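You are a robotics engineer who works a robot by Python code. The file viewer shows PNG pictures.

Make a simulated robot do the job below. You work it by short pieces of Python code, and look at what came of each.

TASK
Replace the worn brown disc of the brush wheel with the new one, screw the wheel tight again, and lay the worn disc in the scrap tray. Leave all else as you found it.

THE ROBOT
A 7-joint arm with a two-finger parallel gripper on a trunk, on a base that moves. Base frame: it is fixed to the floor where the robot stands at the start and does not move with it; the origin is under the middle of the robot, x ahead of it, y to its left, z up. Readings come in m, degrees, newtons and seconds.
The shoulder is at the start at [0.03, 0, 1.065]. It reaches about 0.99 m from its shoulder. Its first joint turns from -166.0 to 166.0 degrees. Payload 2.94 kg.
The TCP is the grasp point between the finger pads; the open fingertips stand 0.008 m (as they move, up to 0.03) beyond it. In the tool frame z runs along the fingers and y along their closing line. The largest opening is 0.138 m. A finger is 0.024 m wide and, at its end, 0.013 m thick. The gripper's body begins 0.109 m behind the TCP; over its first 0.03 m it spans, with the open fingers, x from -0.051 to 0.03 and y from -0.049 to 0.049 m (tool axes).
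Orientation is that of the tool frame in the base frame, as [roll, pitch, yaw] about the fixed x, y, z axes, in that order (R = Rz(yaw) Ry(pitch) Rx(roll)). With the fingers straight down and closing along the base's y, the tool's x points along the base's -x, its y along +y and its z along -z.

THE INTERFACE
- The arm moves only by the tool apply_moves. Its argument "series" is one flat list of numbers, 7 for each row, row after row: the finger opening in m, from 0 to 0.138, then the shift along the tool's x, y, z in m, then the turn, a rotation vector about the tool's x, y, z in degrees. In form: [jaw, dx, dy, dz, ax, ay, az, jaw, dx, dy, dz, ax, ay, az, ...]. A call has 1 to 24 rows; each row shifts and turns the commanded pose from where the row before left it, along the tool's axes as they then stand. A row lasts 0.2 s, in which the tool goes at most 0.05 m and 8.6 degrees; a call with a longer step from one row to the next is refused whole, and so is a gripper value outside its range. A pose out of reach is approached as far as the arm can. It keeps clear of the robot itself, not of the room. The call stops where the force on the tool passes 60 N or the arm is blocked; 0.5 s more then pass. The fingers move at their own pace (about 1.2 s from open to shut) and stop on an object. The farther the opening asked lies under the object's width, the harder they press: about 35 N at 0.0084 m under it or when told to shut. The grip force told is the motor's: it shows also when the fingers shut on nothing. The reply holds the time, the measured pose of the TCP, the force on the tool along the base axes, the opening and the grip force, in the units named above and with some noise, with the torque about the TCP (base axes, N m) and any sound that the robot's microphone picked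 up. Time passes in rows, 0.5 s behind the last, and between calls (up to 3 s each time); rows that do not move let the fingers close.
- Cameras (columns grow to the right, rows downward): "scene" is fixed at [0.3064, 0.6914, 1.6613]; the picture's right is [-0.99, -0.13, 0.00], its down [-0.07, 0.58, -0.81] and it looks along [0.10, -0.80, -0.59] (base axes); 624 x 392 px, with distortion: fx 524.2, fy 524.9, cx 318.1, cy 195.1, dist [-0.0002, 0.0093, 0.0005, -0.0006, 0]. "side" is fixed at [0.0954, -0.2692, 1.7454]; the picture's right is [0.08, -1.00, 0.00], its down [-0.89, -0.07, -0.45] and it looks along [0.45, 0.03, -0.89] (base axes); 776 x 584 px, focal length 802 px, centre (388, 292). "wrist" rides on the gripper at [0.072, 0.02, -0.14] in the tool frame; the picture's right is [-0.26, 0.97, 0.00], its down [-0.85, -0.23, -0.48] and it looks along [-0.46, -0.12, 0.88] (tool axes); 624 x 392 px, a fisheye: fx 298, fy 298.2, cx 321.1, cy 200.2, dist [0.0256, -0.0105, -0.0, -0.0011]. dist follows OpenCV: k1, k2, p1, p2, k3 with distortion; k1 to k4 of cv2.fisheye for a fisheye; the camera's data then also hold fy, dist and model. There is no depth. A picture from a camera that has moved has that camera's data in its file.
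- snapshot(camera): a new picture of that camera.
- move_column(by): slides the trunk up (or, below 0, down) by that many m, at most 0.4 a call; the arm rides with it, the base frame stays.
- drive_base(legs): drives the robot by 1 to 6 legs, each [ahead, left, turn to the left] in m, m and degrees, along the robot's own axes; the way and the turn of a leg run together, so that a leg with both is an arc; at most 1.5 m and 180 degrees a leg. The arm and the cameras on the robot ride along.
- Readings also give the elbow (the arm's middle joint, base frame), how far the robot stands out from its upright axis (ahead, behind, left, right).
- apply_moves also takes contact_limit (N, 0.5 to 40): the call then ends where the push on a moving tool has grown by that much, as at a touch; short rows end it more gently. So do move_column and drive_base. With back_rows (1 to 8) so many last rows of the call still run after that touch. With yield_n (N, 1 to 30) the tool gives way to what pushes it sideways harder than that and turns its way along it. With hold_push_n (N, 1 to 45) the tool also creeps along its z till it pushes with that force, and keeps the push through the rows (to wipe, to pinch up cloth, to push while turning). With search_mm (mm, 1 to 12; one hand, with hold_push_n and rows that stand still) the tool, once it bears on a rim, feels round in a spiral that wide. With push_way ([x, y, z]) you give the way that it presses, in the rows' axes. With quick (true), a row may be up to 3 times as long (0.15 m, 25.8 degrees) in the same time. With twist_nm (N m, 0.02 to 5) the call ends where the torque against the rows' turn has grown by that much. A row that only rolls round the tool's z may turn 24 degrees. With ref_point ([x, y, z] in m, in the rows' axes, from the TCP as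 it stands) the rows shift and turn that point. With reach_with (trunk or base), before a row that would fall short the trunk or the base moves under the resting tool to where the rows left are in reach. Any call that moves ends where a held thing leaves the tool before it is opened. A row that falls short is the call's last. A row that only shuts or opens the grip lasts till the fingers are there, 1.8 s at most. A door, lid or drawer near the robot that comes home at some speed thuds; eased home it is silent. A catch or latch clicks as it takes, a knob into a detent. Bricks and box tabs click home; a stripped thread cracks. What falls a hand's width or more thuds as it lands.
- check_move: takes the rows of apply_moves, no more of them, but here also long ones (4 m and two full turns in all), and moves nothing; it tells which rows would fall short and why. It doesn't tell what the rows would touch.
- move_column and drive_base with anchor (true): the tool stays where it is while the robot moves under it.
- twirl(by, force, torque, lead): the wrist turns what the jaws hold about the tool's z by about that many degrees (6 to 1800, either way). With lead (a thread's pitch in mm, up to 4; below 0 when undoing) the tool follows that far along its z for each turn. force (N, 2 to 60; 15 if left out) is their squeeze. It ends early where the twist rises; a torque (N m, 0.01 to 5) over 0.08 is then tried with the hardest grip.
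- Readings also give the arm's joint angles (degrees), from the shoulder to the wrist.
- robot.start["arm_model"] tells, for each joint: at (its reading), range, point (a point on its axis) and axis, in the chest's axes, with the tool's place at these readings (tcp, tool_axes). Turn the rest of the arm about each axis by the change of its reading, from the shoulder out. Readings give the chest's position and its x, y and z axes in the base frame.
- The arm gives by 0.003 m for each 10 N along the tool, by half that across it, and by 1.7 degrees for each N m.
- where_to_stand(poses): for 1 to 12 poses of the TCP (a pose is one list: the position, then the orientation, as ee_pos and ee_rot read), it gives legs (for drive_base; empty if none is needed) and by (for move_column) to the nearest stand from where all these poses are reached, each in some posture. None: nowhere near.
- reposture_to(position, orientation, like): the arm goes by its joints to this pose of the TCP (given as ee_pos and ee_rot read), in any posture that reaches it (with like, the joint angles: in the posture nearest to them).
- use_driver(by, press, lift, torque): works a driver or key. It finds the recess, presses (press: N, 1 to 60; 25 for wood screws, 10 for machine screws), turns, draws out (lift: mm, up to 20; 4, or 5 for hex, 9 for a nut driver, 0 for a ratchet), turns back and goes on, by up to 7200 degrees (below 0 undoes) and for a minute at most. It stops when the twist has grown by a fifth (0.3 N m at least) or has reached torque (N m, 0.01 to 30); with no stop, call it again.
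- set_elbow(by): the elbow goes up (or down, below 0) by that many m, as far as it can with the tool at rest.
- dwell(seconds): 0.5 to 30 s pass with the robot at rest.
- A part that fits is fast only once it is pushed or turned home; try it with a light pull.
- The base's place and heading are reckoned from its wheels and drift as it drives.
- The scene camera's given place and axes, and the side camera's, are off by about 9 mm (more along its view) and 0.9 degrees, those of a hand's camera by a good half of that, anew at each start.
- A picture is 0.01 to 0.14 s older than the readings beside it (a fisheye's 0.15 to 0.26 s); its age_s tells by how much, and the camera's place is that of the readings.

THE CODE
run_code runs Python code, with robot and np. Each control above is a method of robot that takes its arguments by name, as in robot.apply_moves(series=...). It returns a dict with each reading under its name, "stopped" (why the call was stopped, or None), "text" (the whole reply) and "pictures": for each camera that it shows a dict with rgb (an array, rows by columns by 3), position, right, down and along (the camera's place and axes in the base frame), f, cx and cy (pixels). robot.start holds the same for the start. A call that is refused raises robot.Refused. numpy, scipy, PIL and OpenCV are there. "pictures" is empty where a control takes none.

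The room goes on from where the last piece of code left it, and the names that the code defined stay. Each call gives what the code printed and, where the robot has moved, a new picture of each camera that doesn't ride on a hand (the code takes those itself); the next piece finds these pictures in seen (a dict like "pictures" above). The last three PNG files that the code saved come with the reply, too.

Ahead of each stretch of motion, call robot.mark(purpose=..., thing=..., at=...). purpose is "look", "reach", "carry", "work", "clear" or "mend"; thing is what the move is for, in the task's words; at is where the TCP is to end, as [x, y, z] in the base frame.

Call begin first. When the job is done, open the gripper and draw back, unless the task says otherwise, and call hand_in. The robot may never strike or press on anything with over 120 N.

Request:
begin()

```text
The code runs in /workdir/runs/start0.
clock: 0.0
ee_pos: [0.0975, -0.4213, 1.0314]
ee_rot: [180.0, 0.0, 179.9]
ft_force: [-0.1, 0.1, 0.4]
ft_torque: [-0.01, 0.0, 0.01]
opening: 0.1379
gripper_force: 0.1
joint angles: [68.8, 9.8, -13.7, 104.7, 2.5, 65.9, -83.4]
elbow: [0.0568, -0.0892, 1.4142]
trunk travel left (down, up): [-0.285, 0.168]
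robot x, y, heading: [0.0004, -0.0011, -0.1]
stands out: [0.283, 0.283, 0.283, 0.514]
chest position: [-0.0002, 0.0002, 1.0641]
chest axes: [[1.0, 0.0, 0.0], [0.0, 1.0, 0.0], [0.0, 0.0, 1.0]]
at 0 s; pictures: scene, side
```

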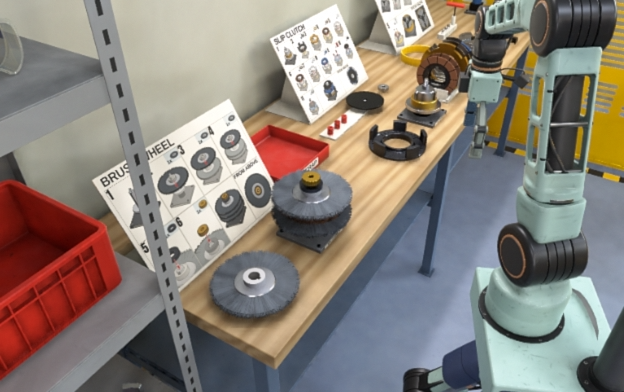

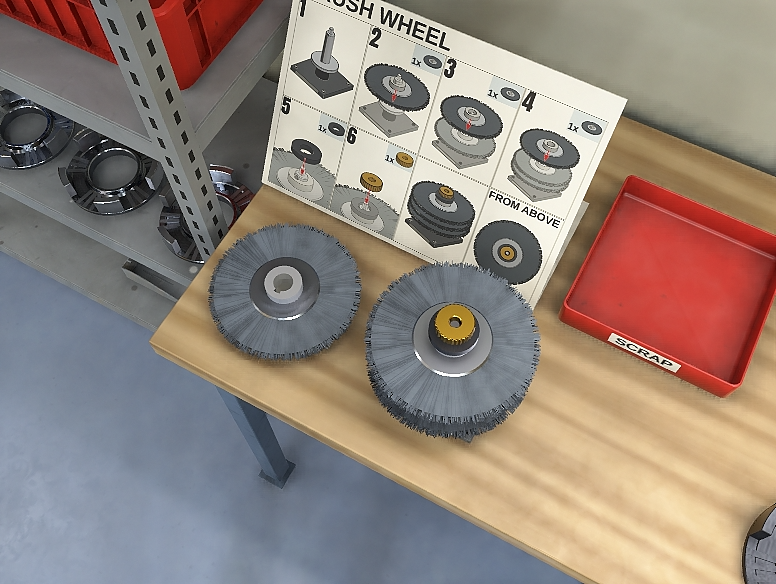

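```python
import cv2, json
from PIL import Image
s=robot.start
for k,v in s.items():
    if k not in('pictures','text'): print(k,v)
for c,p in s['pictures'].items():
    print(c,{k:v for k,v in p.items() if k!='rgb'})
def crop(p,box,sc,name):
    a=p['rgb'] if isinstance(p,dict) else p
    im=Image.fromarray(np.asarray(a,dtype=np.uint8)).crop(box)
    im=im.resize((int(im.width*sc),int(im.height*sc)),Image.LANCZOS); im.save(name)
P0=s['pictures']
crop(P0['side'],(250,0,640,300),3,'a.png')
crop(P0['side'],(190,200,560,460),3.4,'b.png')
crop(P0['scene'],(190,140,380,330),6,'c.png')
```

```text
stopped None
clock 0.0
ee_pos [0.0975, -0.4213, 1.0314]
ee_rot [180.0, 0.0, 179.9]
ft_force [-0.1, 0.1, 0.4]
ft_torque [-0.01, 0.0, 0.01]
opening 0.1379
gripper_force 0.1
joint angles [68.8, 9.8, -13.7, 104.7, 2.5, 65.9, -83.4]
elbow [0.0568, -0.0892, 1.4142]
trunk travel left (down, up) [-0.285, 0.168]
robot x, y, heading [0.0004, -0.0011, -0.1]
stands out [0.283, 0.283, 0.283, 0.514]
chest position [-0.0002, 0.0002, 1.0641]
chest axes [[1.0, 0.0, 0.0], [0.0, 1.0, 0.0], [0.0, 0.0, 1.0]]
arm_model {'at': [68.82, 9.75, -13.7, 104.68, 2.52, 65.86, -83.37], 'range': [[-164.0, 164.0], [-84.0, 118.0], [-147.0, 147.0], [2.0, 147.0], [-164.0, 164.0], [-115.0, 115.0], [-172.0, 172.0]], 'point': [[0.03, 0.0, -0.14], [0.03, 0.0, 0.0], [0.0366, -0.0171, 0.1064], [0.0563, -0.0903, 0.3492], [0.0712, -0.2056, 0.3345], [0.0963, -0.4213, 0.2372], [0.0963, -0.4213, 0.1672]], 'axis': [[0.0, 0.0, -1.0], [0.9325, 0.3612, 0.0], [0.0612, -0.1579, 0.9856], [0.9903, 0.1333, -0.0401], [0.1054, -0.9064, -0.409], [0.9933, 0.1155, 0.0], [0.0, -0.0001, -1.0]], 'slides': [False, False, False, False, False, False, False], 'tcp': [0.0963, -0.4213, -0.0348], 'tool_axes': [[-1.0, 0.0, 0.0], [0.0, 1.0, -0.0001], [0.0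, -0.0001, -1.0]]}
scene {'position': array([0.3064, 0.6914, 1.6613]), 'right': array([-0.9919, -0.127 ,  0.    ]), 'down': array([-0.0747,  0.5839, -0.8084]), 'along': array([ 0.1026, -0.8018, -0.5887]), 'f': 524.2, 'cx': 318.1, 'cy': 195.1, 'fy': 524.9, 'dist': array([-0.0002,  0.0093,  0.0005, -0.0006,  0.    ]), 'model': 'radial', 'age_s': 0.044}
wrist {'position': array([ 0.0253, -0.4025,  1.1697]), 'right': array([ 2.627e-01,  9.649e-01, -5.000e-04]), 'down': array([ 0.8481, -0.2306,  0.4772]), 'along': array([ 0.4602, -0.1258, -0.8789]), 'f': 298.0, 'cx': 321.1, 'cy': 200.2, 'fy': 298.2, 'dist': array([ 0.0256, -0.0105, -0.    , -0.0011]), 'model': 'fisheye', 'age_s': 0.201}
side {'position': array([ 0.0954, -0.2692,  1.7454]), 'right': array([ 0.0778, -0.997 ,  0.    ]), 'down': array([-0.8919, -0.0696, -0.4468]), 'along': array([ 0.4454,  0.0348, -0.8947]), 'f': 802.3, 'cx': 388.0, 'cy': 292.0, 'age_s': 0.035}
at 0 s; pictures: a.png, b.png, c.png
```

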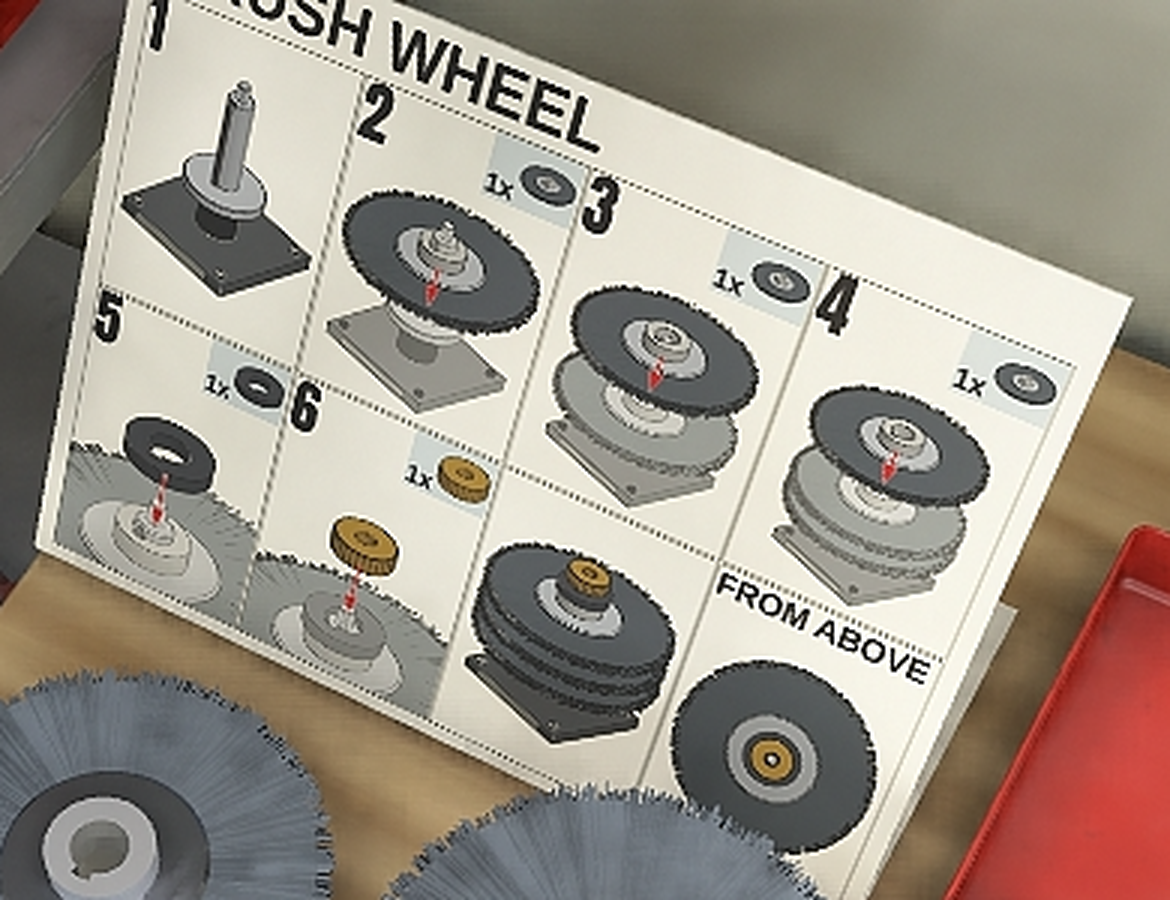

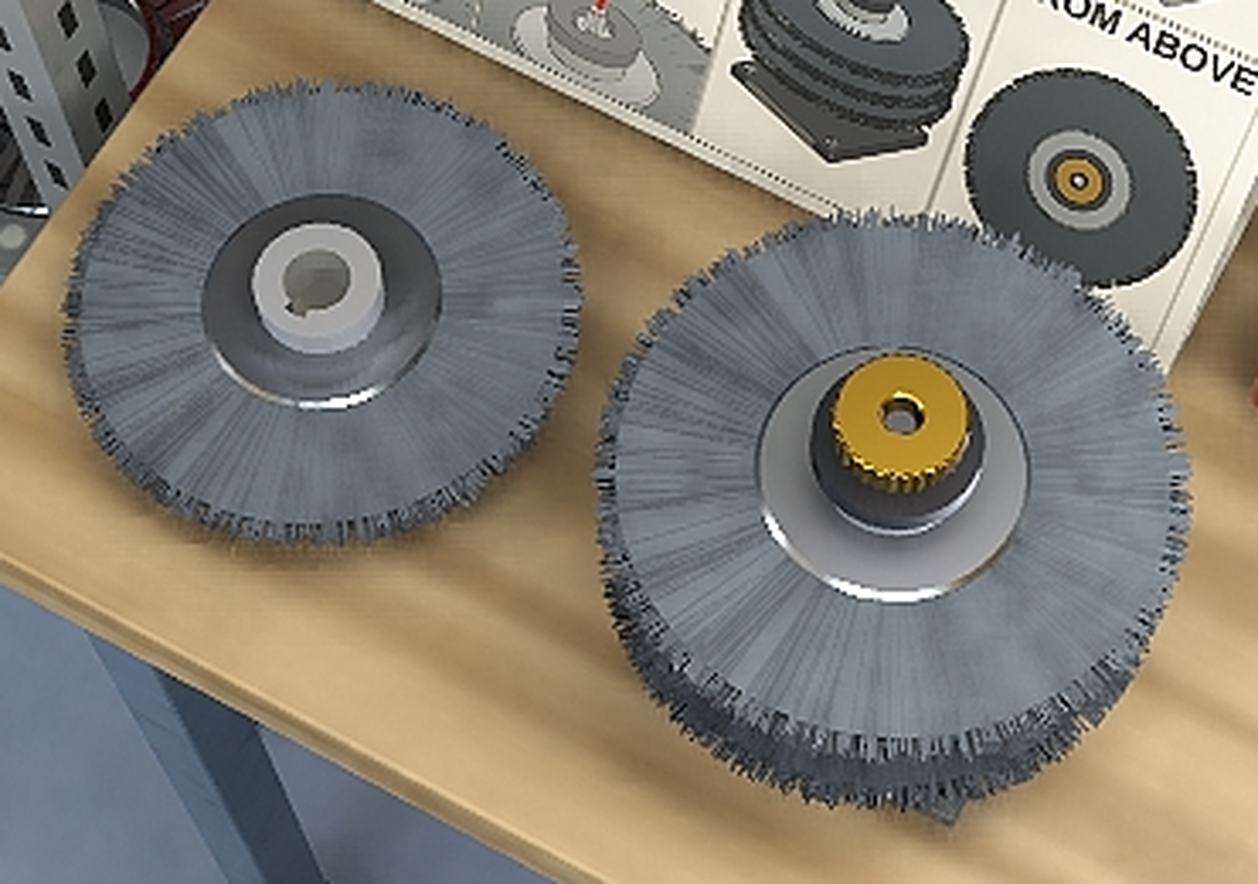

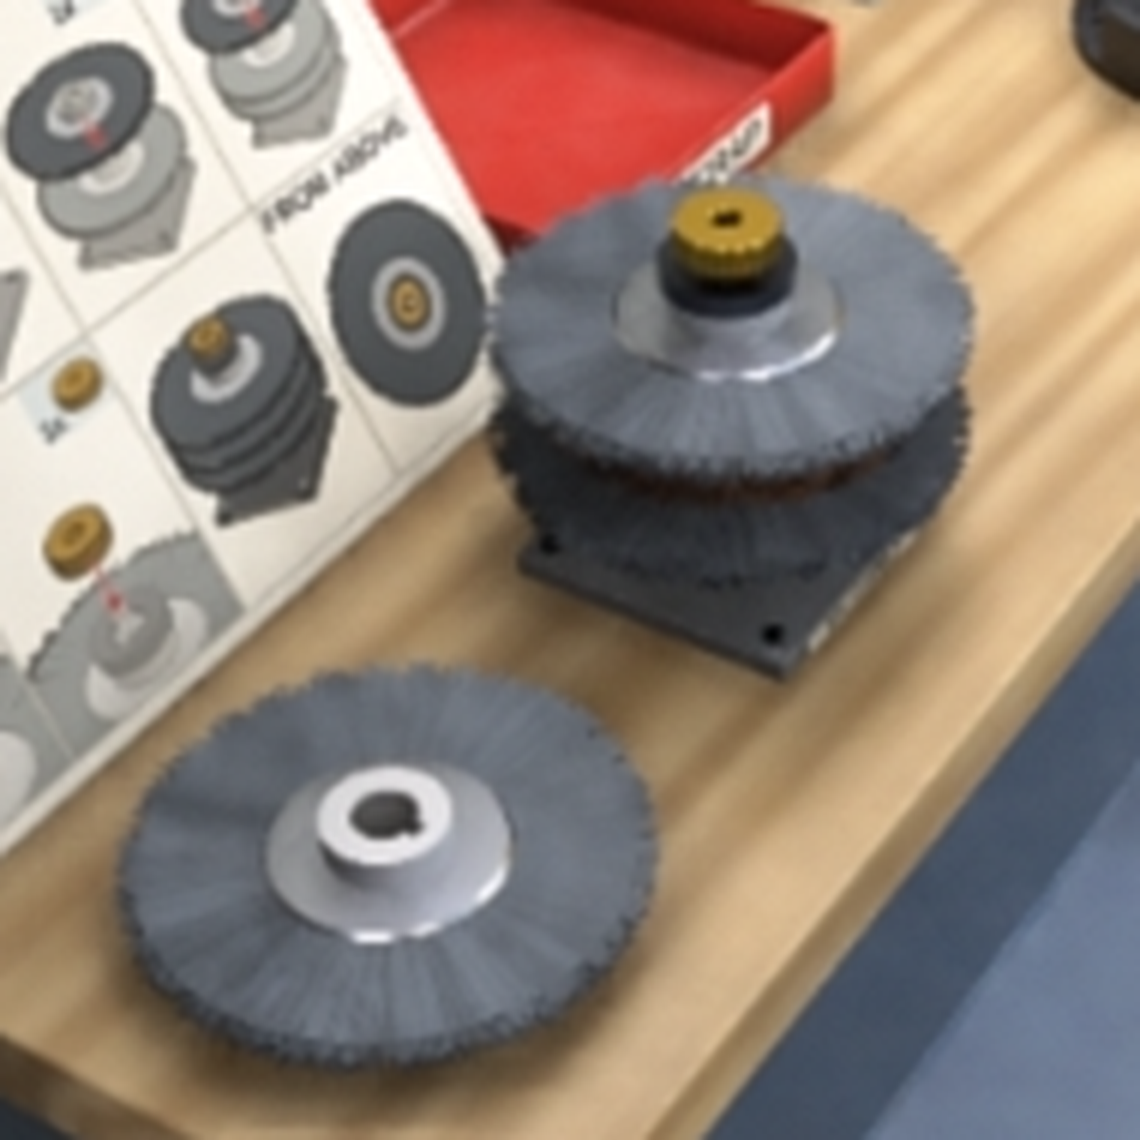

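```python
from scipy.spatial.transform import Rotation as Rot
from scipy.optimize import least_squares
np.set_printoptions(precision=4,suppress=True,linewidth=160)
def camR(p): return np.array([p['right'],p['down'],p['along']]).T
def Kmat(p): return np.array([[p['f'],0,p['cx']],[0,p.get('fy',p['f']),p['cy']],[0,0,1.]])
def ray(p,uv):
    uv=np.array(uv,float).reshape(-1,1,2); K=Kmat(p)
    if p.get('model')=='fisheye': n=cv2.fisheye.undistortPoints(uv,K,np.array(p['dist'],float))
    elif 'dist' in p: n=cv2.undistortPoints(uv,K,np.array(p['dist'],float))
    else: n=cv2.undistortPoints(uv,K,None)
    n=n.reshape(-1,2); d=np.c_[n,np.ones(len(n))]@camR(p).T
    d/=np.linalg.norm(d,axis=1)[:,None]
    return d if len(d)>1 else d[0]
def proj(p,X):
    X=np.array(X,float).reshape(-1,3); c=(X-p['position'])@np.linalg.inv(camR(p)).T; K=Kmat(p)
    if p.get('model')=='fisheye':
        r=np.hypot(c[:,0],c[:,1]); th=np.arctan2(r,c[:,2]); k=p['dist']
        td=th*(1+k[0]*th**2+k[1]*th**4+k[2]*th**6+k[3]*th**8)
        u=np.c_[c[:,0]/r*td*K[0,0]+K[0,2],c[:,1]/r*td*K[1,1]+K[1,2]]
    else:
        u,_=cv2.projectPoints(c,np.zeros(3),np.zeros(3),K,np.array(p.get('dist',np.zeros(5)),float)); u=u.reshape(-1,2)
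    return u if len(u)>1 else u[0]
def onz(p,uv,z):
    d=np.atleast_2d(ray(p,uv)); o=p['position']; X=o+d*((z-o[2])/d[:,2])[:,None]
    return X if len(X)>1 else X[0]
def tri(obs):
    A=np.zeros((3,3));b=np.zeros(3)
    for p,uv in obs:
        d=ray(p,uv);M=np.eye(3)-np.outer(d,d);A+=M;b+=M@p['position']
    X=np.linalg.solve(A,b)
    return X,[np.round(proj(p,X)-uv,1) for p,uv in obs]
def avg(cam,n=8):
    ps=[robot.snapshot(camera=cam)['pictures'][cam] for i in range(n)]
    p=dict(ps[-1]); p['rgb']=np.mean([q['rgb'].astype(float) for q in ps],0).round().astype(np.uint8); return p
SD=avg('side');SC=avg('scene');W0=avg('wrist',2)
print('nut top',tri([(SD,(190+902/3.4,200+412/3.4)),(SC,(190+727/6,140+218/6))]))
print('new hub top',tri([(SD,(190+317/3.4,200+281/3.4)),(SC,(190+385/6,140+814/6))]))
print('base corner',tri([(SD,(190+950/3.4,200+822/3.4)),(SC,(190+785/6,140+668/6))]))
print('table corner',tri([(SD,(151,343)),(SC,(275,361))]))
print('tray corner',tri([(SD,(738,388)),(SC,(328,144))]))
crop(W0,(0,0,624,392),2,'a.png');crop(SC,(0,0,624,392),2.4,'b.png');crop(SD,(0,0,776,584),1.8,'c.png')
print(robot.snapshot(camera='side')['text'])
```

```text
nut top (array([ 0.4505, -0.3127,  0.9762]), [array([ 0.2, -0.8]), array([0.3, 0.2])])
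new hub top (array([ 0.5465, -0.1022,  0.8486]), [array([ 0.3, -1.3]), array([0.7, 0.4])])
base corner (array([ 0.4186, -0.3569,  0.6979]), [array([  2.4, -11.5]), array([5.3, 2.3])])
table corner (array([0.4723, 0.0663, 0.7924]), [array([-0.2,  0.5]), array([-0.3, -0.2])])
tray corner (array([ 0.4451, -0.6496,  0.8652]), [array([ 0.7, -3.1]), array([1.1, 0.6])])
taken
at 0 s; pictures: a.png, b.png, c.png
```

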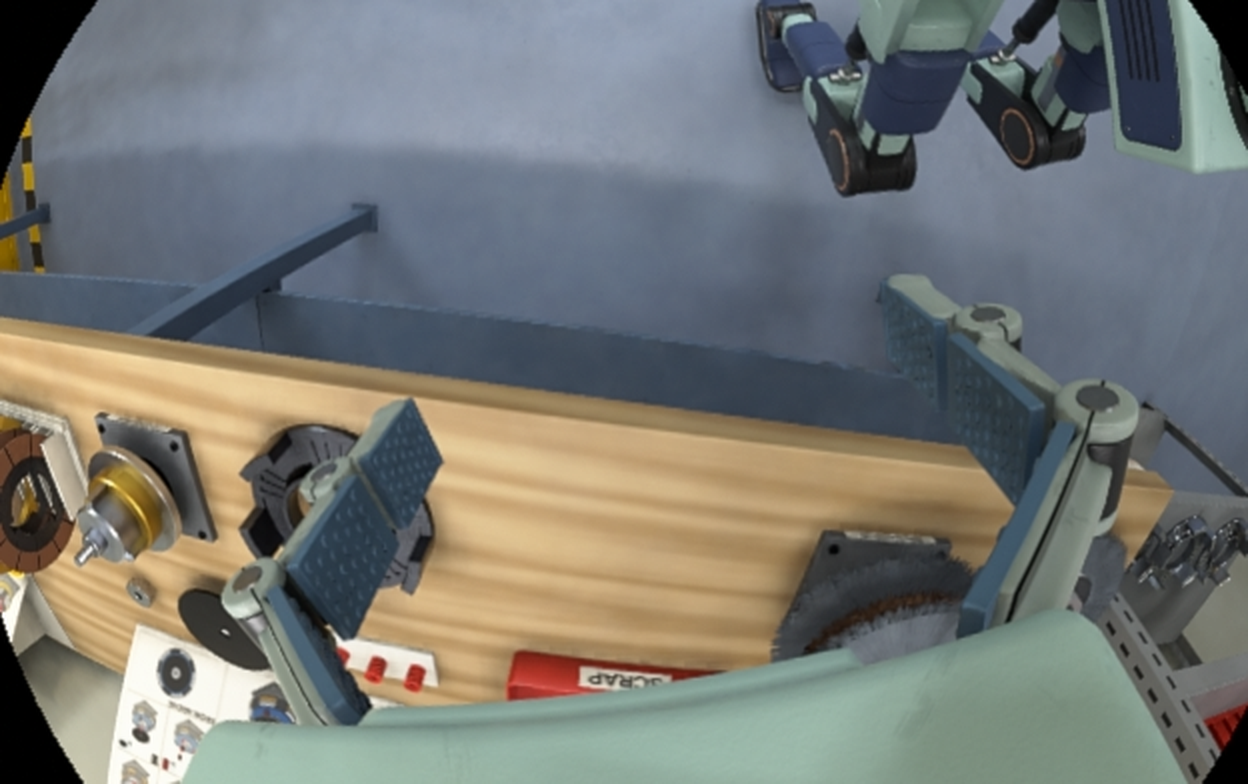

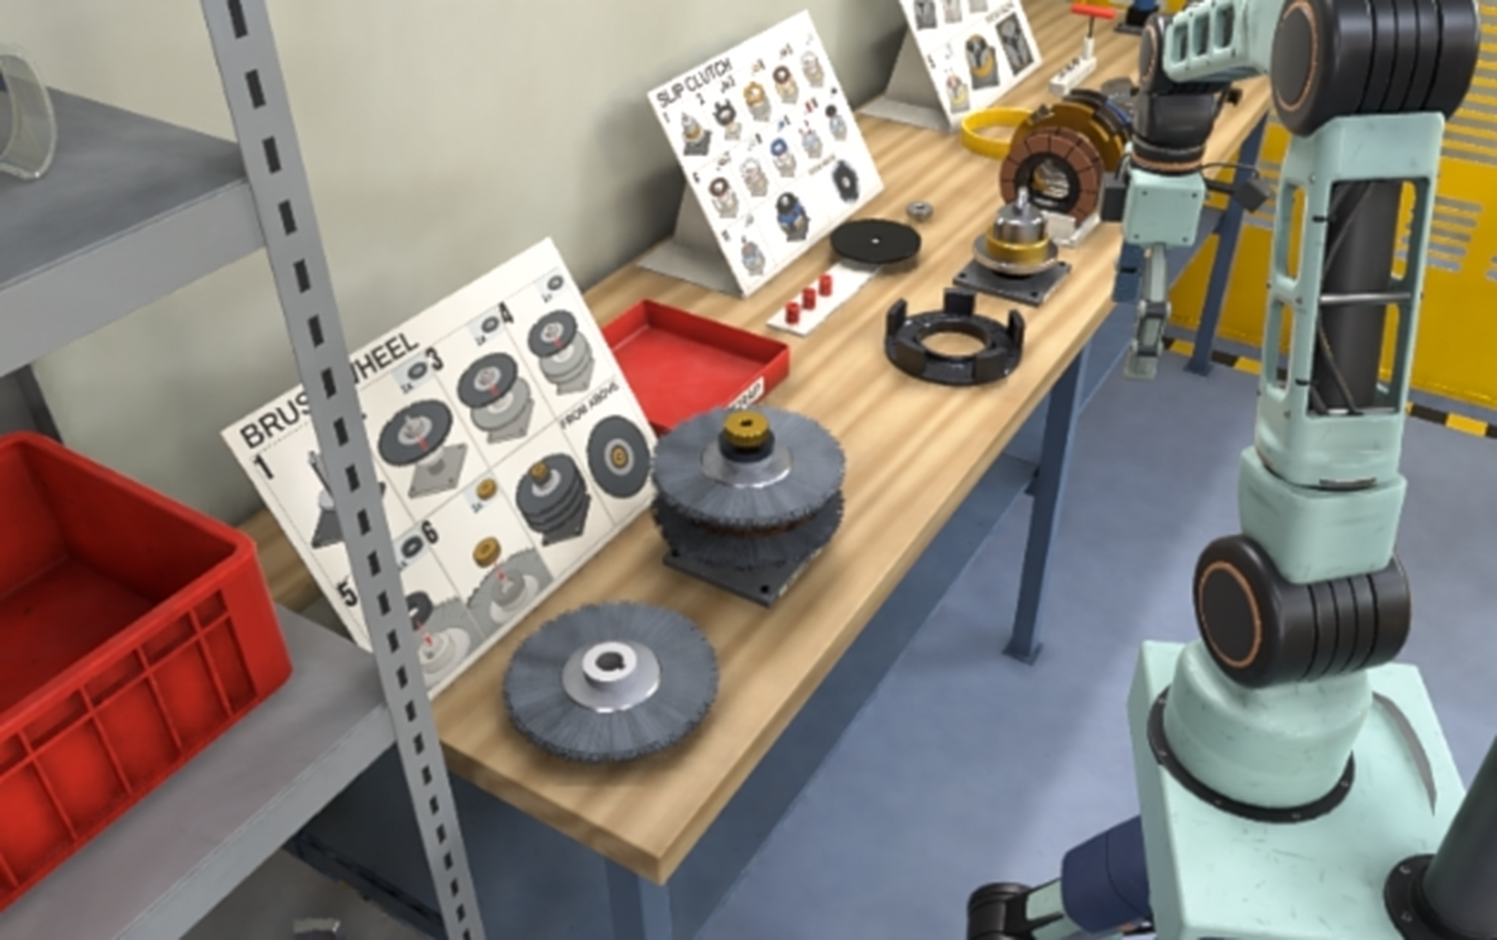

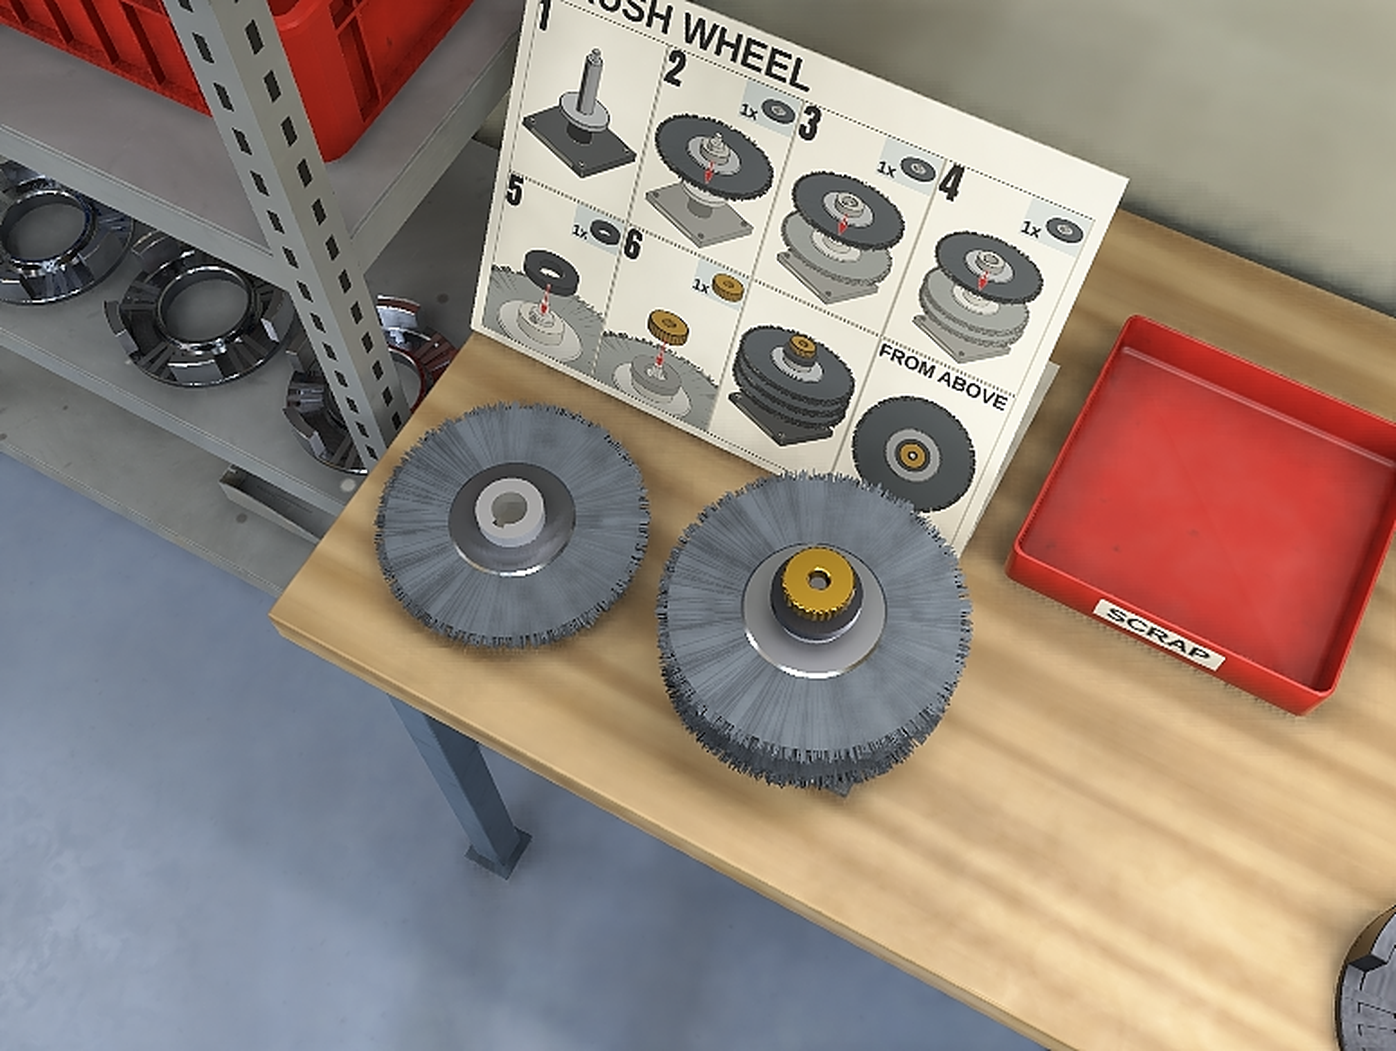

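```python
def ortho(p,z,xr,yr,res,grid=None):
    xs=np.arange(xr[1],xr[0],-res); ys=np.arange(yr[1],yr[0],-res)
    Y,X=np.meshgrid(ys,xs); Pn=np.c_[X.ravel(),Y.ravel(),np.full(X.size,z)]
    c=(Pn-p['position'])@np.linalg.inv(camR(p)).T
    if p.get('model')=='fisheye': u=proj(p,Pn)
    else: u=np.c_[c[:,0]/c[:,2]*p['f']+p['cx'],c[:,1]/c[:,2]*p.get('fy',p['f'])+p['cy']]
    u=u.reshape(X.shape+(2,)).astype(np.float32)
    im=cv2.remap(p['rgb'],u[...,0],u[...,1],cv2.INTER_CUBIC)
    if grid:
        for x in np.arange(np.ceil(xr[0]/grid)*grid,xr[1],grid):
            r=int(round((xr[1]-x)/res)); cv2.line(im,(0,r),(im.shape[1],r),(0,255,0),1); cv2.putText(im,'%.3f'%x,(2,r-2),0,0.45,(0,0,255),1)
        for y in np.arange(np.ceil(yr[0]/grid)*grid,yr[1],grid):
            cc=int(round((yr[1]-y)/res)); cv2.line(im,(cc,0),(cc,im.shape[0]),(0,255,0),1); cv2.putText(im,'%.3f'%y,(cc+2,12),0,0.45,(0,0,255),1)
    return im
Image.fromarray(ortho(SD,0.805,(0.05,0.85),(-1.0,0.15),0.001,0.1)).save('a.png')
Image.fromarray(ortho(SC,0.805,(0.05,0.85),(-1.0,0.15),0.001,0.1)).save('b.png')
Image.fromarray(ortho(W0,0.805,(0.05,0.85),(-1.0,0.15),0.001,0.1)).save('c.png')
print('poster top right',tri([(SD,(1128/1.8,179/1.8)),(SC,(550/2.4,238/2.4))]))
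print('tray',tri([(SD,(1330/1.8,697/1.8)),(SC,(790/2.4,347/2.4))]))
print('base holes', tri([(W0,(833/2,548/2)),(SD,(845/1.8,780/1.8))]))
print('table corner', tri([(W0,(1171/2,489/2)),(SD,(270/1.8,616/1.8)),(SC,(660/2.4,864/2.4))]))
for pose in [[0.45,-0.313,0.97,180,0,180],[0.546,-0.102,0.84,180,0,180],[0.55,-0.58,0.85,180,0,180],[0.32,-0.6,0.84,180,0,180]]:
    print(robot.where_to_stand(poses=[pose])['text'])
```

```text
poster top right (array([ 0.6791, -0.4782,  1.0774]), [array([ 0.8, -3.3]), array([1.1, 1. ])])
tray (array([ 0.4439, -0.6503,  0.8643]), [array([ 0.2, -1. ]), array([0.3, 0.2])])
base holes (array([ 0.3732, -0.3414,  0.8297]), [array([-1. ,  0.7]), array([-1.6,  0.5])])
table corner (array([0.4719, 0.0671, 0.7992]), [array([-0.4, -0.9]), array([-1.2, -0.6]), array([-0.4, -1. ])])
legs: []
by: 0.0
legs: []
by: 0.0
legs: [[0.075, -0.225, 0.0]]
by: 0.0
legs: [[0.075, -0.075, 0.0]]
by: 0.0
at 0 s; pictures: scene, side, a.png, b.png, c.png
```

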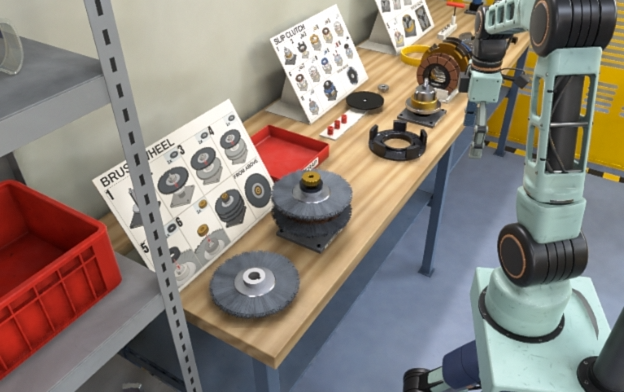

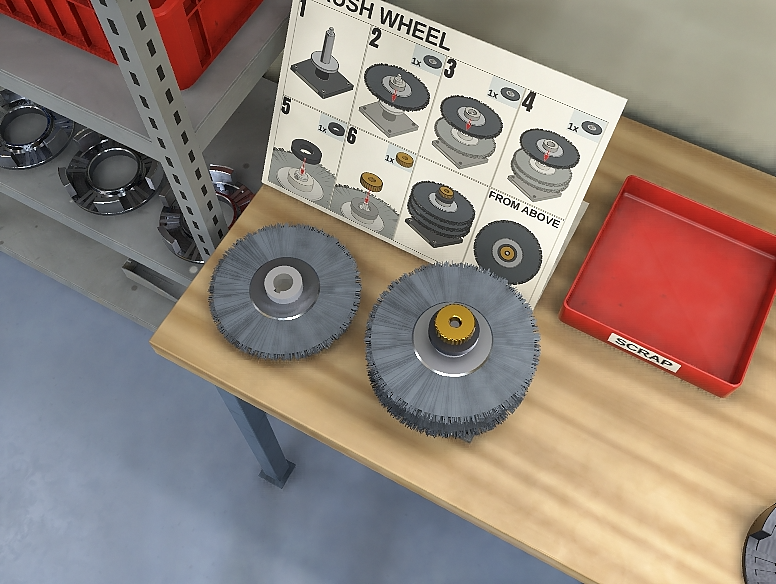

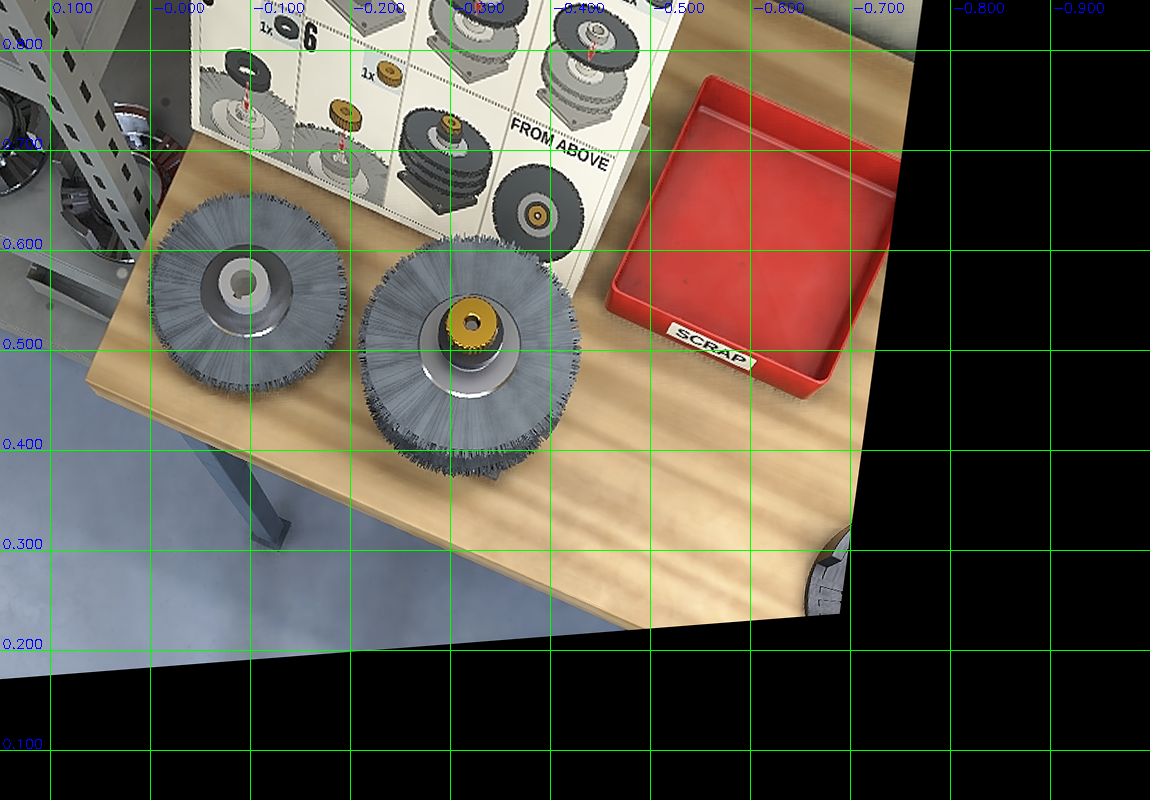

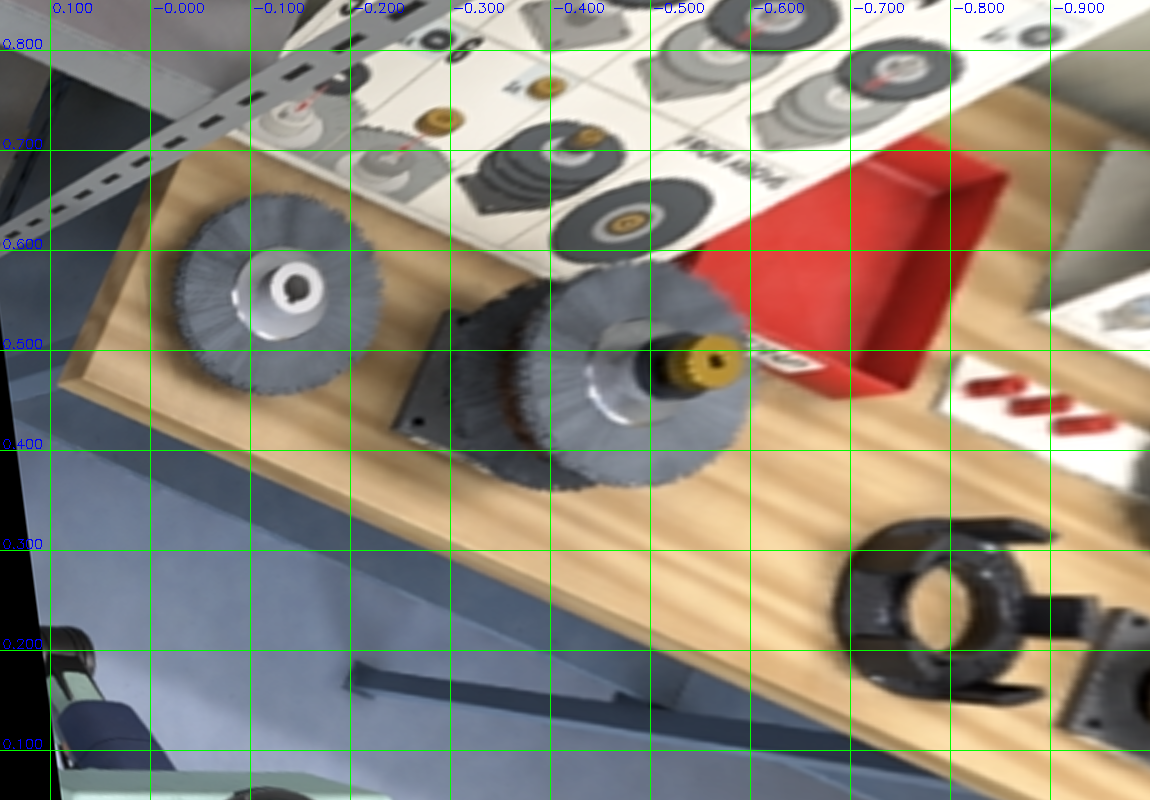

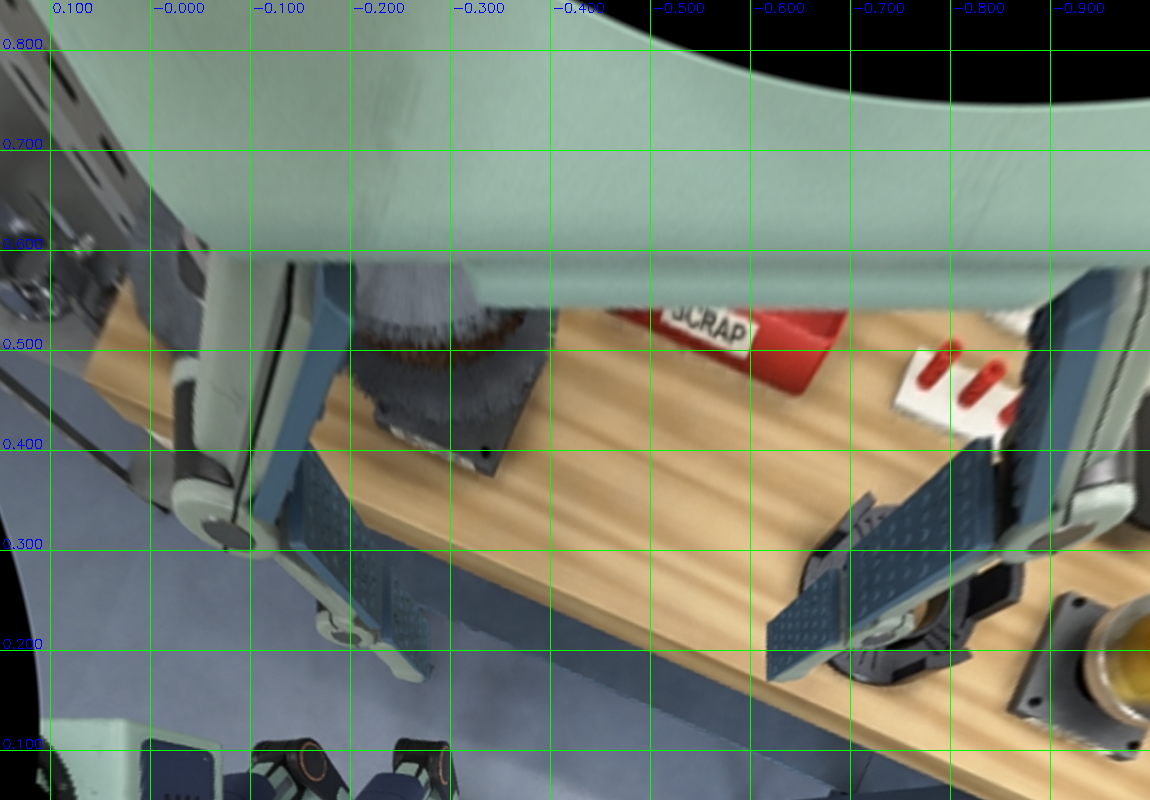

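```python
def Rof(e): return Rot.from_euler('xyz',e,degrees=True)
def down(yaw): return Rof([180,0,yaw])
st=robot.snapshot(camera='wrist'); print([k for k in st])
def chk(p,yaw,p0=s['ee_pos'],e0=s['ee_rot']):
    R0=Rof(e0); d=R0.inv().apply(np.array(p)-p0); rv=(R0.inv()*down(yaw)).as_rotvec(degrees=True)
    return robot.check_move(series=[0.1,*map(float,d),*map(float,rv)])['text']
for r in [0.64,0.66,0.68,0.69,0.70,0.71]:
    print(r,chk([0.03+r*0.67,-r*0.742,0.87],150))
print(onz(SD,(278,478),0), onz(SC,(427,274),0))
# tray rim
for z in (0.85,0.865):
  print(z,onz(SD,[(1135/1.8,316/1.8),(1013/1.8,548/1.8),(1330/1.8,697/1.8)],z))
print('legs',onz(W0,[(875/2,190/2),(1050/2,165/2),(780/2,85/2)],0.3))
AM=s['arm_model']
def fk(q):
    T=np.eye(4);pts=[]
    for i in range(7):
        a=np.array(AM['axis'][i]);a/=np.linalg.norm(a);p=np.array(AM['point'][i])
        pts.append(T[:3,:3]@p+T[:3,3])
        R=Rot.from_rotvec(a*np.radians(q[i]-AM['at'][i])).as_matrix();M=np.eye(4);M[:3,:3]=R;M[:3,3]=p-R@p;T=T@M
    return T[:3,:3]@AM['tcp']+T[:3,3],T[:3,:3]@np.array(AM['tool_axes']).T,np.array(pts)
for q4 in (2,10,20,30,40,60,100,147):
    q=list(AM['at']);q[3]=q4;pts=fk(q)[2];print(q4,np.linalg.norm(pts[5]-pts[1]))
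```

```text
['stopped', 'text', 'taken', 'pictures']
0.64 every row is in reach
0.66 every row is in reach
0.68 every row is in reach
0.69 every row is in reach
0.7 every row is in reach
0.71 every row is in reach
[0.494  0.0024 0.    ] [ 0.038  -1.0406  0.    ]
0.85 [[ 0.741  -0.546   0.85  ]
 [ 0.5408 -0.4514  0.85  ]
 [ 0.4483 -0.6561  0.85  ]]
0.865 [[ 0.7302 -0.5413  0.865 ]
 [ 0.5334 -0.4484  0.865 ]
 [ 0.4424 -0.6496  0.865 ]]
legs [[ 0.2255 -0.0948  0.3   ]
 [ 0.2325  0.2342  0.3   ]
 [ 0.0453 -0.2078  0.3   ]]
2 0.7111637690331728
10 0.713334235287398
20 0.7111615083583198
30 0.7035774761154683
40 0.6906398925594603
60 0.6491382037708058
100 0.5088427184012672
147 0.2673749410190532
at 0 s; pictures: scene, side
```

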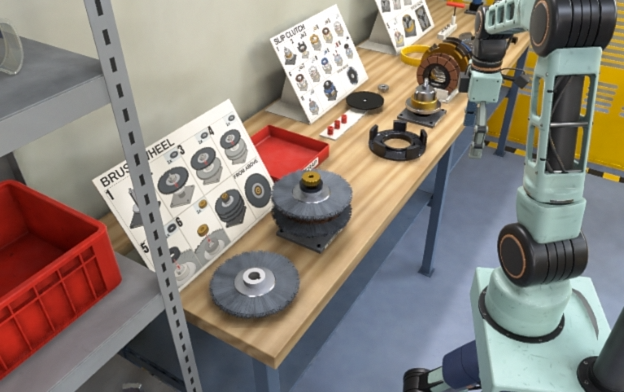

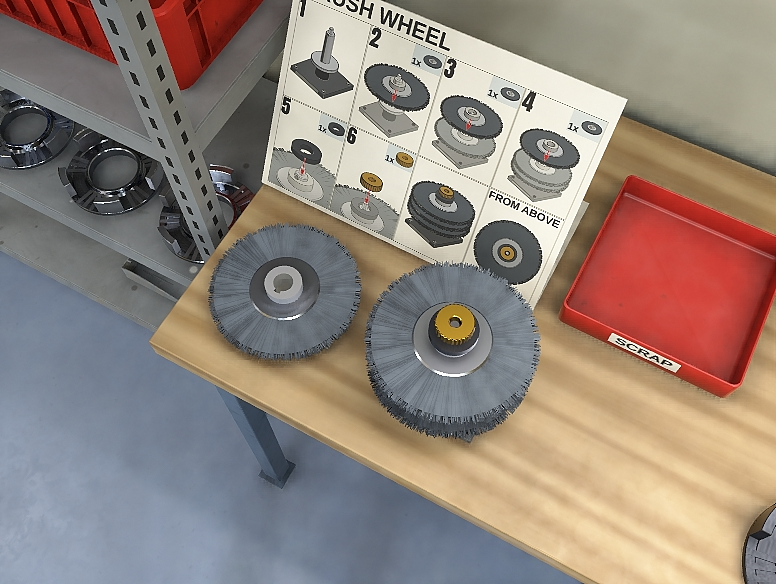

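```python
LAST=dict(s); LOG=[]; VIEWS={}
def upd(r,show=True):
    global LAST
    LAST={k:v for k,v in r.items() if k!='pictures'}; LOG.append(LAST)
    if show: print({k:r.get(k) for k in('stopped','clock','ee_pos','ee_rot','ft_force','ft_torque','opening','gripper_force')},'q',r.get('joint angles'),{k:v for k,v in r.items() if k not in s and k!='pictures'})
    return r
def pos(): return np.array(LAST['ee_pos'],float)
def rot(): return Rof(LAST['ee_rot'])
def rows_from(poses,jaws,p0=None,R0=None):
    p=pos() if p0 is None else np.array(p0); R=rot() if R0 is None else R0; out=[]
    for (pn,Rn),j in zip(poses,jaws):
        out.append([j,*R.inv().apply(np.array(pn)-p),*(R.inv()*Rn).as_rotvec(degrees=True)]); p=np.array(pn);R=Rn
    return np.array(out)
def smooth_path(pts,rad=0.04):
    pts=[np.array(p,float) for p in pts]; out=[pts[0]]
    rads=rad if hasattr(rad,'__len__') else [rad]*len(pts)
    for i in range(1,len(pts)-1):
        a,b,c=pts[i-1],pts[i],pts[i+1]; la=np.linalg.norm(b-a);lc=np.linalg.norm(c-b)
        ra=min(rads[i-1],la*(0.5 if i>1 else 1));rc=min(rads[i-1],lc*(0.5 if i<len(pts)-2 else 1))
        A=b+(a-b)/la*ra;C=b+(c-b)/lc*rc
        for t in np.linspace(0,1,12): out.append((1-t)**2*A+2*t*(1-t)*b+t*t*C)
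    out.append(pts[-1]); return np.array(out)
def plan(wps,Rg=None,jaw=None,step=0.04,rad=0.04,astep=7.5,rspan=(0,1),nmin=2):
    P=smooth_path([pos()]+list(wps),rad); L=np.r_[0,np.cumsum(np.linalg.norm(np.diff(P,axis=0),axis=1))]
    R0=rot(); Rg=R0 if Rg is None else Rg; rv=(R0.inv()*Rg).as_rotvec()
    for n in range(nmin,200):
        v=np.minimum(np.minimum(np.arange(1,n+1),np.arange(n,0,-1))/3,1); u=np.cumsum(v)/v.sum()
        ur=np.clip((u-rspan[0])/(rspan[1]-rspan[0]),0,1)
        if np.diff(np.r_[0,u]).max()*L[-1]<=step and np.diff(np.r_[0,ur]).max()*np.degrees(np.linalg.norm(rv))<=astep: break
    poses=[(np.array([np.interp(a*L[-1],L,P[:,k]) for k in range(3)]),R0*Rot.from_rotvec(rv*b)) for a,b in zip(u,ur)]
    jaws=[jaw(a) if callable(jaw) else jaw for a in u]
    return rows_from(poses,jaws)
def run(rows,show=True,**kw):
    rows=np.array(rows,float).reshape(-1,7)
    for i in range(0,len(rows),24):
        r=upd(robot.apply_moves(series=[float(x) for x in rows[i:i+24].ravel()],**kw),show)
        if r['stopped']: break
    return r
def go(wps,Rg=None,jaw=None,kw={},**k): return run(plan(wps,Rg,jaw,**k),**kw)
def look(name,n=4,fixed=True):
    v={'w':avg('wrist',n),'pos':pos(),'R':rot(),'open':LAST['opening']}
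    if fixed: v['sd']=avg('side',n); v['sc']=avg('scene',n)
    VIEWS[name]=v; return v
VIEWS['start']={'w':W0,'sd':SD,'sc':SC,'pos':pos(),'R':rot(),'open':0.138}
robot.mark(purpose='reach',thing='nut of the brush wheel',at=[0.45,-0.313,0.995])
r=upd(robot.drive_base(legs=[[0.08,-0.10,0]])); print(r['text'])
v=look('v1')
if not r['stopped']:
    go([[0.30,-0.42,1.10],[0.41,-0.335,1.10]],down(150),0.075,rad=0.08)
    v=look('v2'); crop(v['w'],(0,0,624,392),2,'a.png')
```

```text
{'stopped': None, 'clock': 1.8, 'ee_pos': [0.175, -0.5222, 1.0306], 'ee_rot': [180.0, 0.0, 179.9], 'ft_force': [0.6, 0.6, 0.2], 'ft_torque': [0.02, -0.02, -0.03], 'opening': 0.1379, 'gripper_force': 0.1} q [68.8, 9.8, -13.7, 104.7, 2.5, 65.9, -83.4] {}
clock: 1.8
ee_pos: [0.175, -0.5222, 1.0306]
ee_rot: [180.0, 0.0, 179.9]
ft_force: [0.6, 0.6, 0.2]
ft_torque: [0.02, -0.02, -0.03]
opening: 0.1379
gripper_force: 0.1
joint angles: [68.8, 9.8, -13.7, 104.7, 2.5, 65.9, -83.4]
elbow: [0.1346, -0.1907, 1.4142]
trunk travel left (down, up): [-0.285, 0.168]
robot x, y, heading: [0.0781, -0.1002, 0.2]
stands out: [0.283, 0.283, 0.283, 0.514]
chest position: [0.0792, -0.1022, 1.0645]
chest axes: [[1.0, 0.0004, -0.0001], [-0.0004, 1.0, 0.0001], [0.0001, -0.0001, 1.0]]
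{'stopped': None, 'clock': 4.1, 'ee_pos': [0.4095, -0.3356, 1.1002], 'ee_rot': [-179.7, 0.2, 150.1], 'ft_force': [0.2, 0.4, -0.6], 'ft_torque': [-0.01, -0.01, -0.01], 'opening': 0.0747, 'gripper_force': 0.0} q [43.3, -0.2, 5.7, 104.5, -0.2, 75.4, -7.7] {"joints allow a turn about the tool's z of": [180.0, -160.0]}
at 4 s; pictures: scene, side, a.png
```

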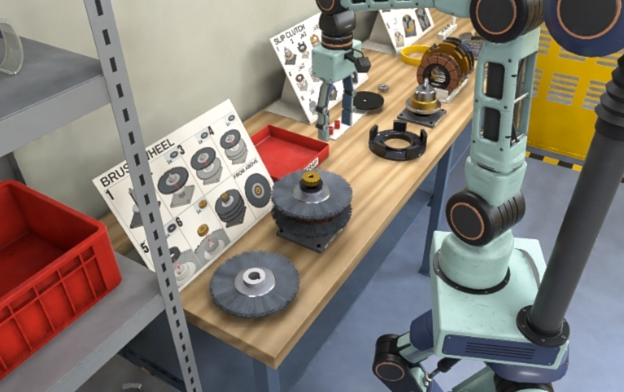

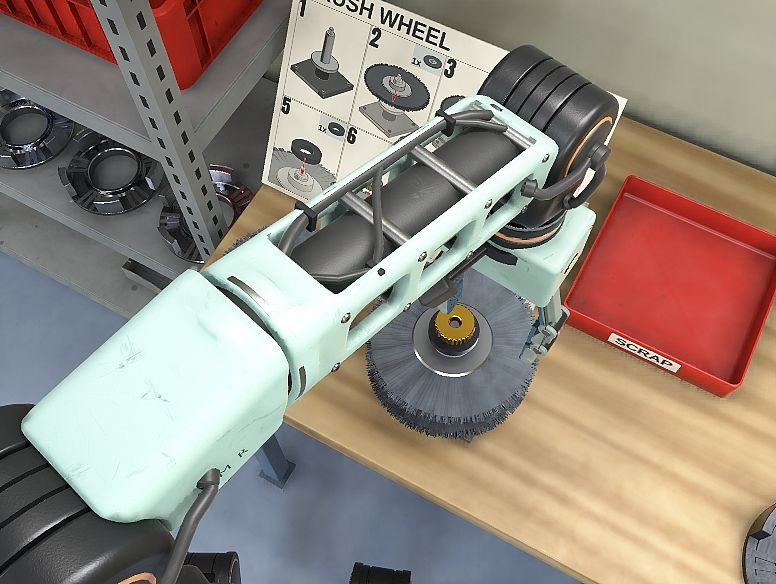

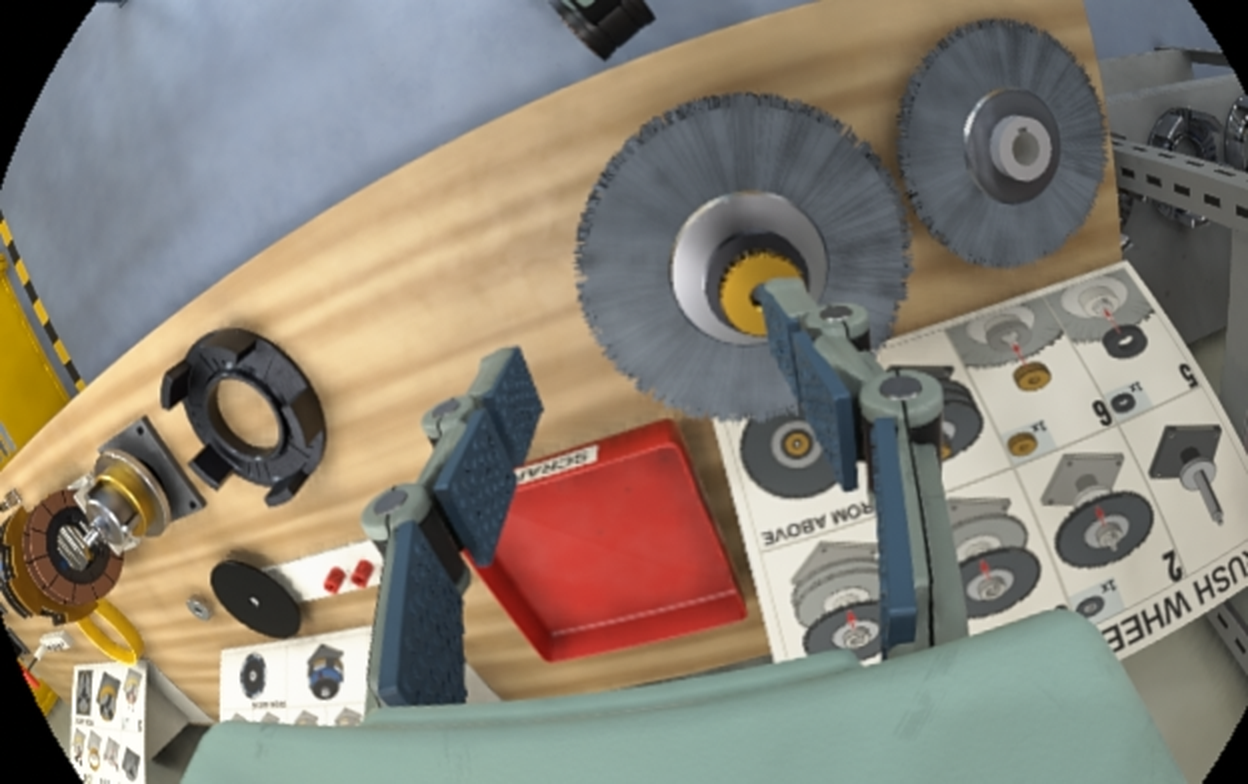

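```python
v=VIEWS['v2']
print(tri([(v['w'],(762/2,296/2)),(SD,(190+902/3.4,200+412/3.4)),(SC,(190+727/6,140+218/6))]))
go([[0.44,-0.319,1.085],[0.449,-0.313,1.045]],down(150),0.062,step=0.03)
v=look('v3'); crop(v['w'],(0,0,624,392),2,'a.png'); crop(VIEWS['v1']['w'],(0,0,624,392),2,'b.png'); crop(v['sc'],(250,80,380,230),7,'c.png')
```

```text
(array([ 0.4524, -0.3088,  0.9795]), [array([-7.1, -1.9]), array([-3.2, -4. ]), array([-0.7, -0.1])])
{'stopped': None, 'clock': 5.4, 'ee_pos': [0.4499, -0.312, 1.0449], 'ee_rot': [180.0, 0.0, 150.1], 'ft_force': [-0.3, -1.3, 0.0], 'ft_torque': [-0.04, 0.03, 0.0], 'opening': 0.0621, 'gripper_force': 0.0} q [39.6, 5.0, 8.2, 107.9, -0.6, 67.3, -1.2] {"joints allow a turn about the tool's z of": [170.0, -170.0]}
at 5 s; pictures: scene, side, a.png, b.png, c.png
```

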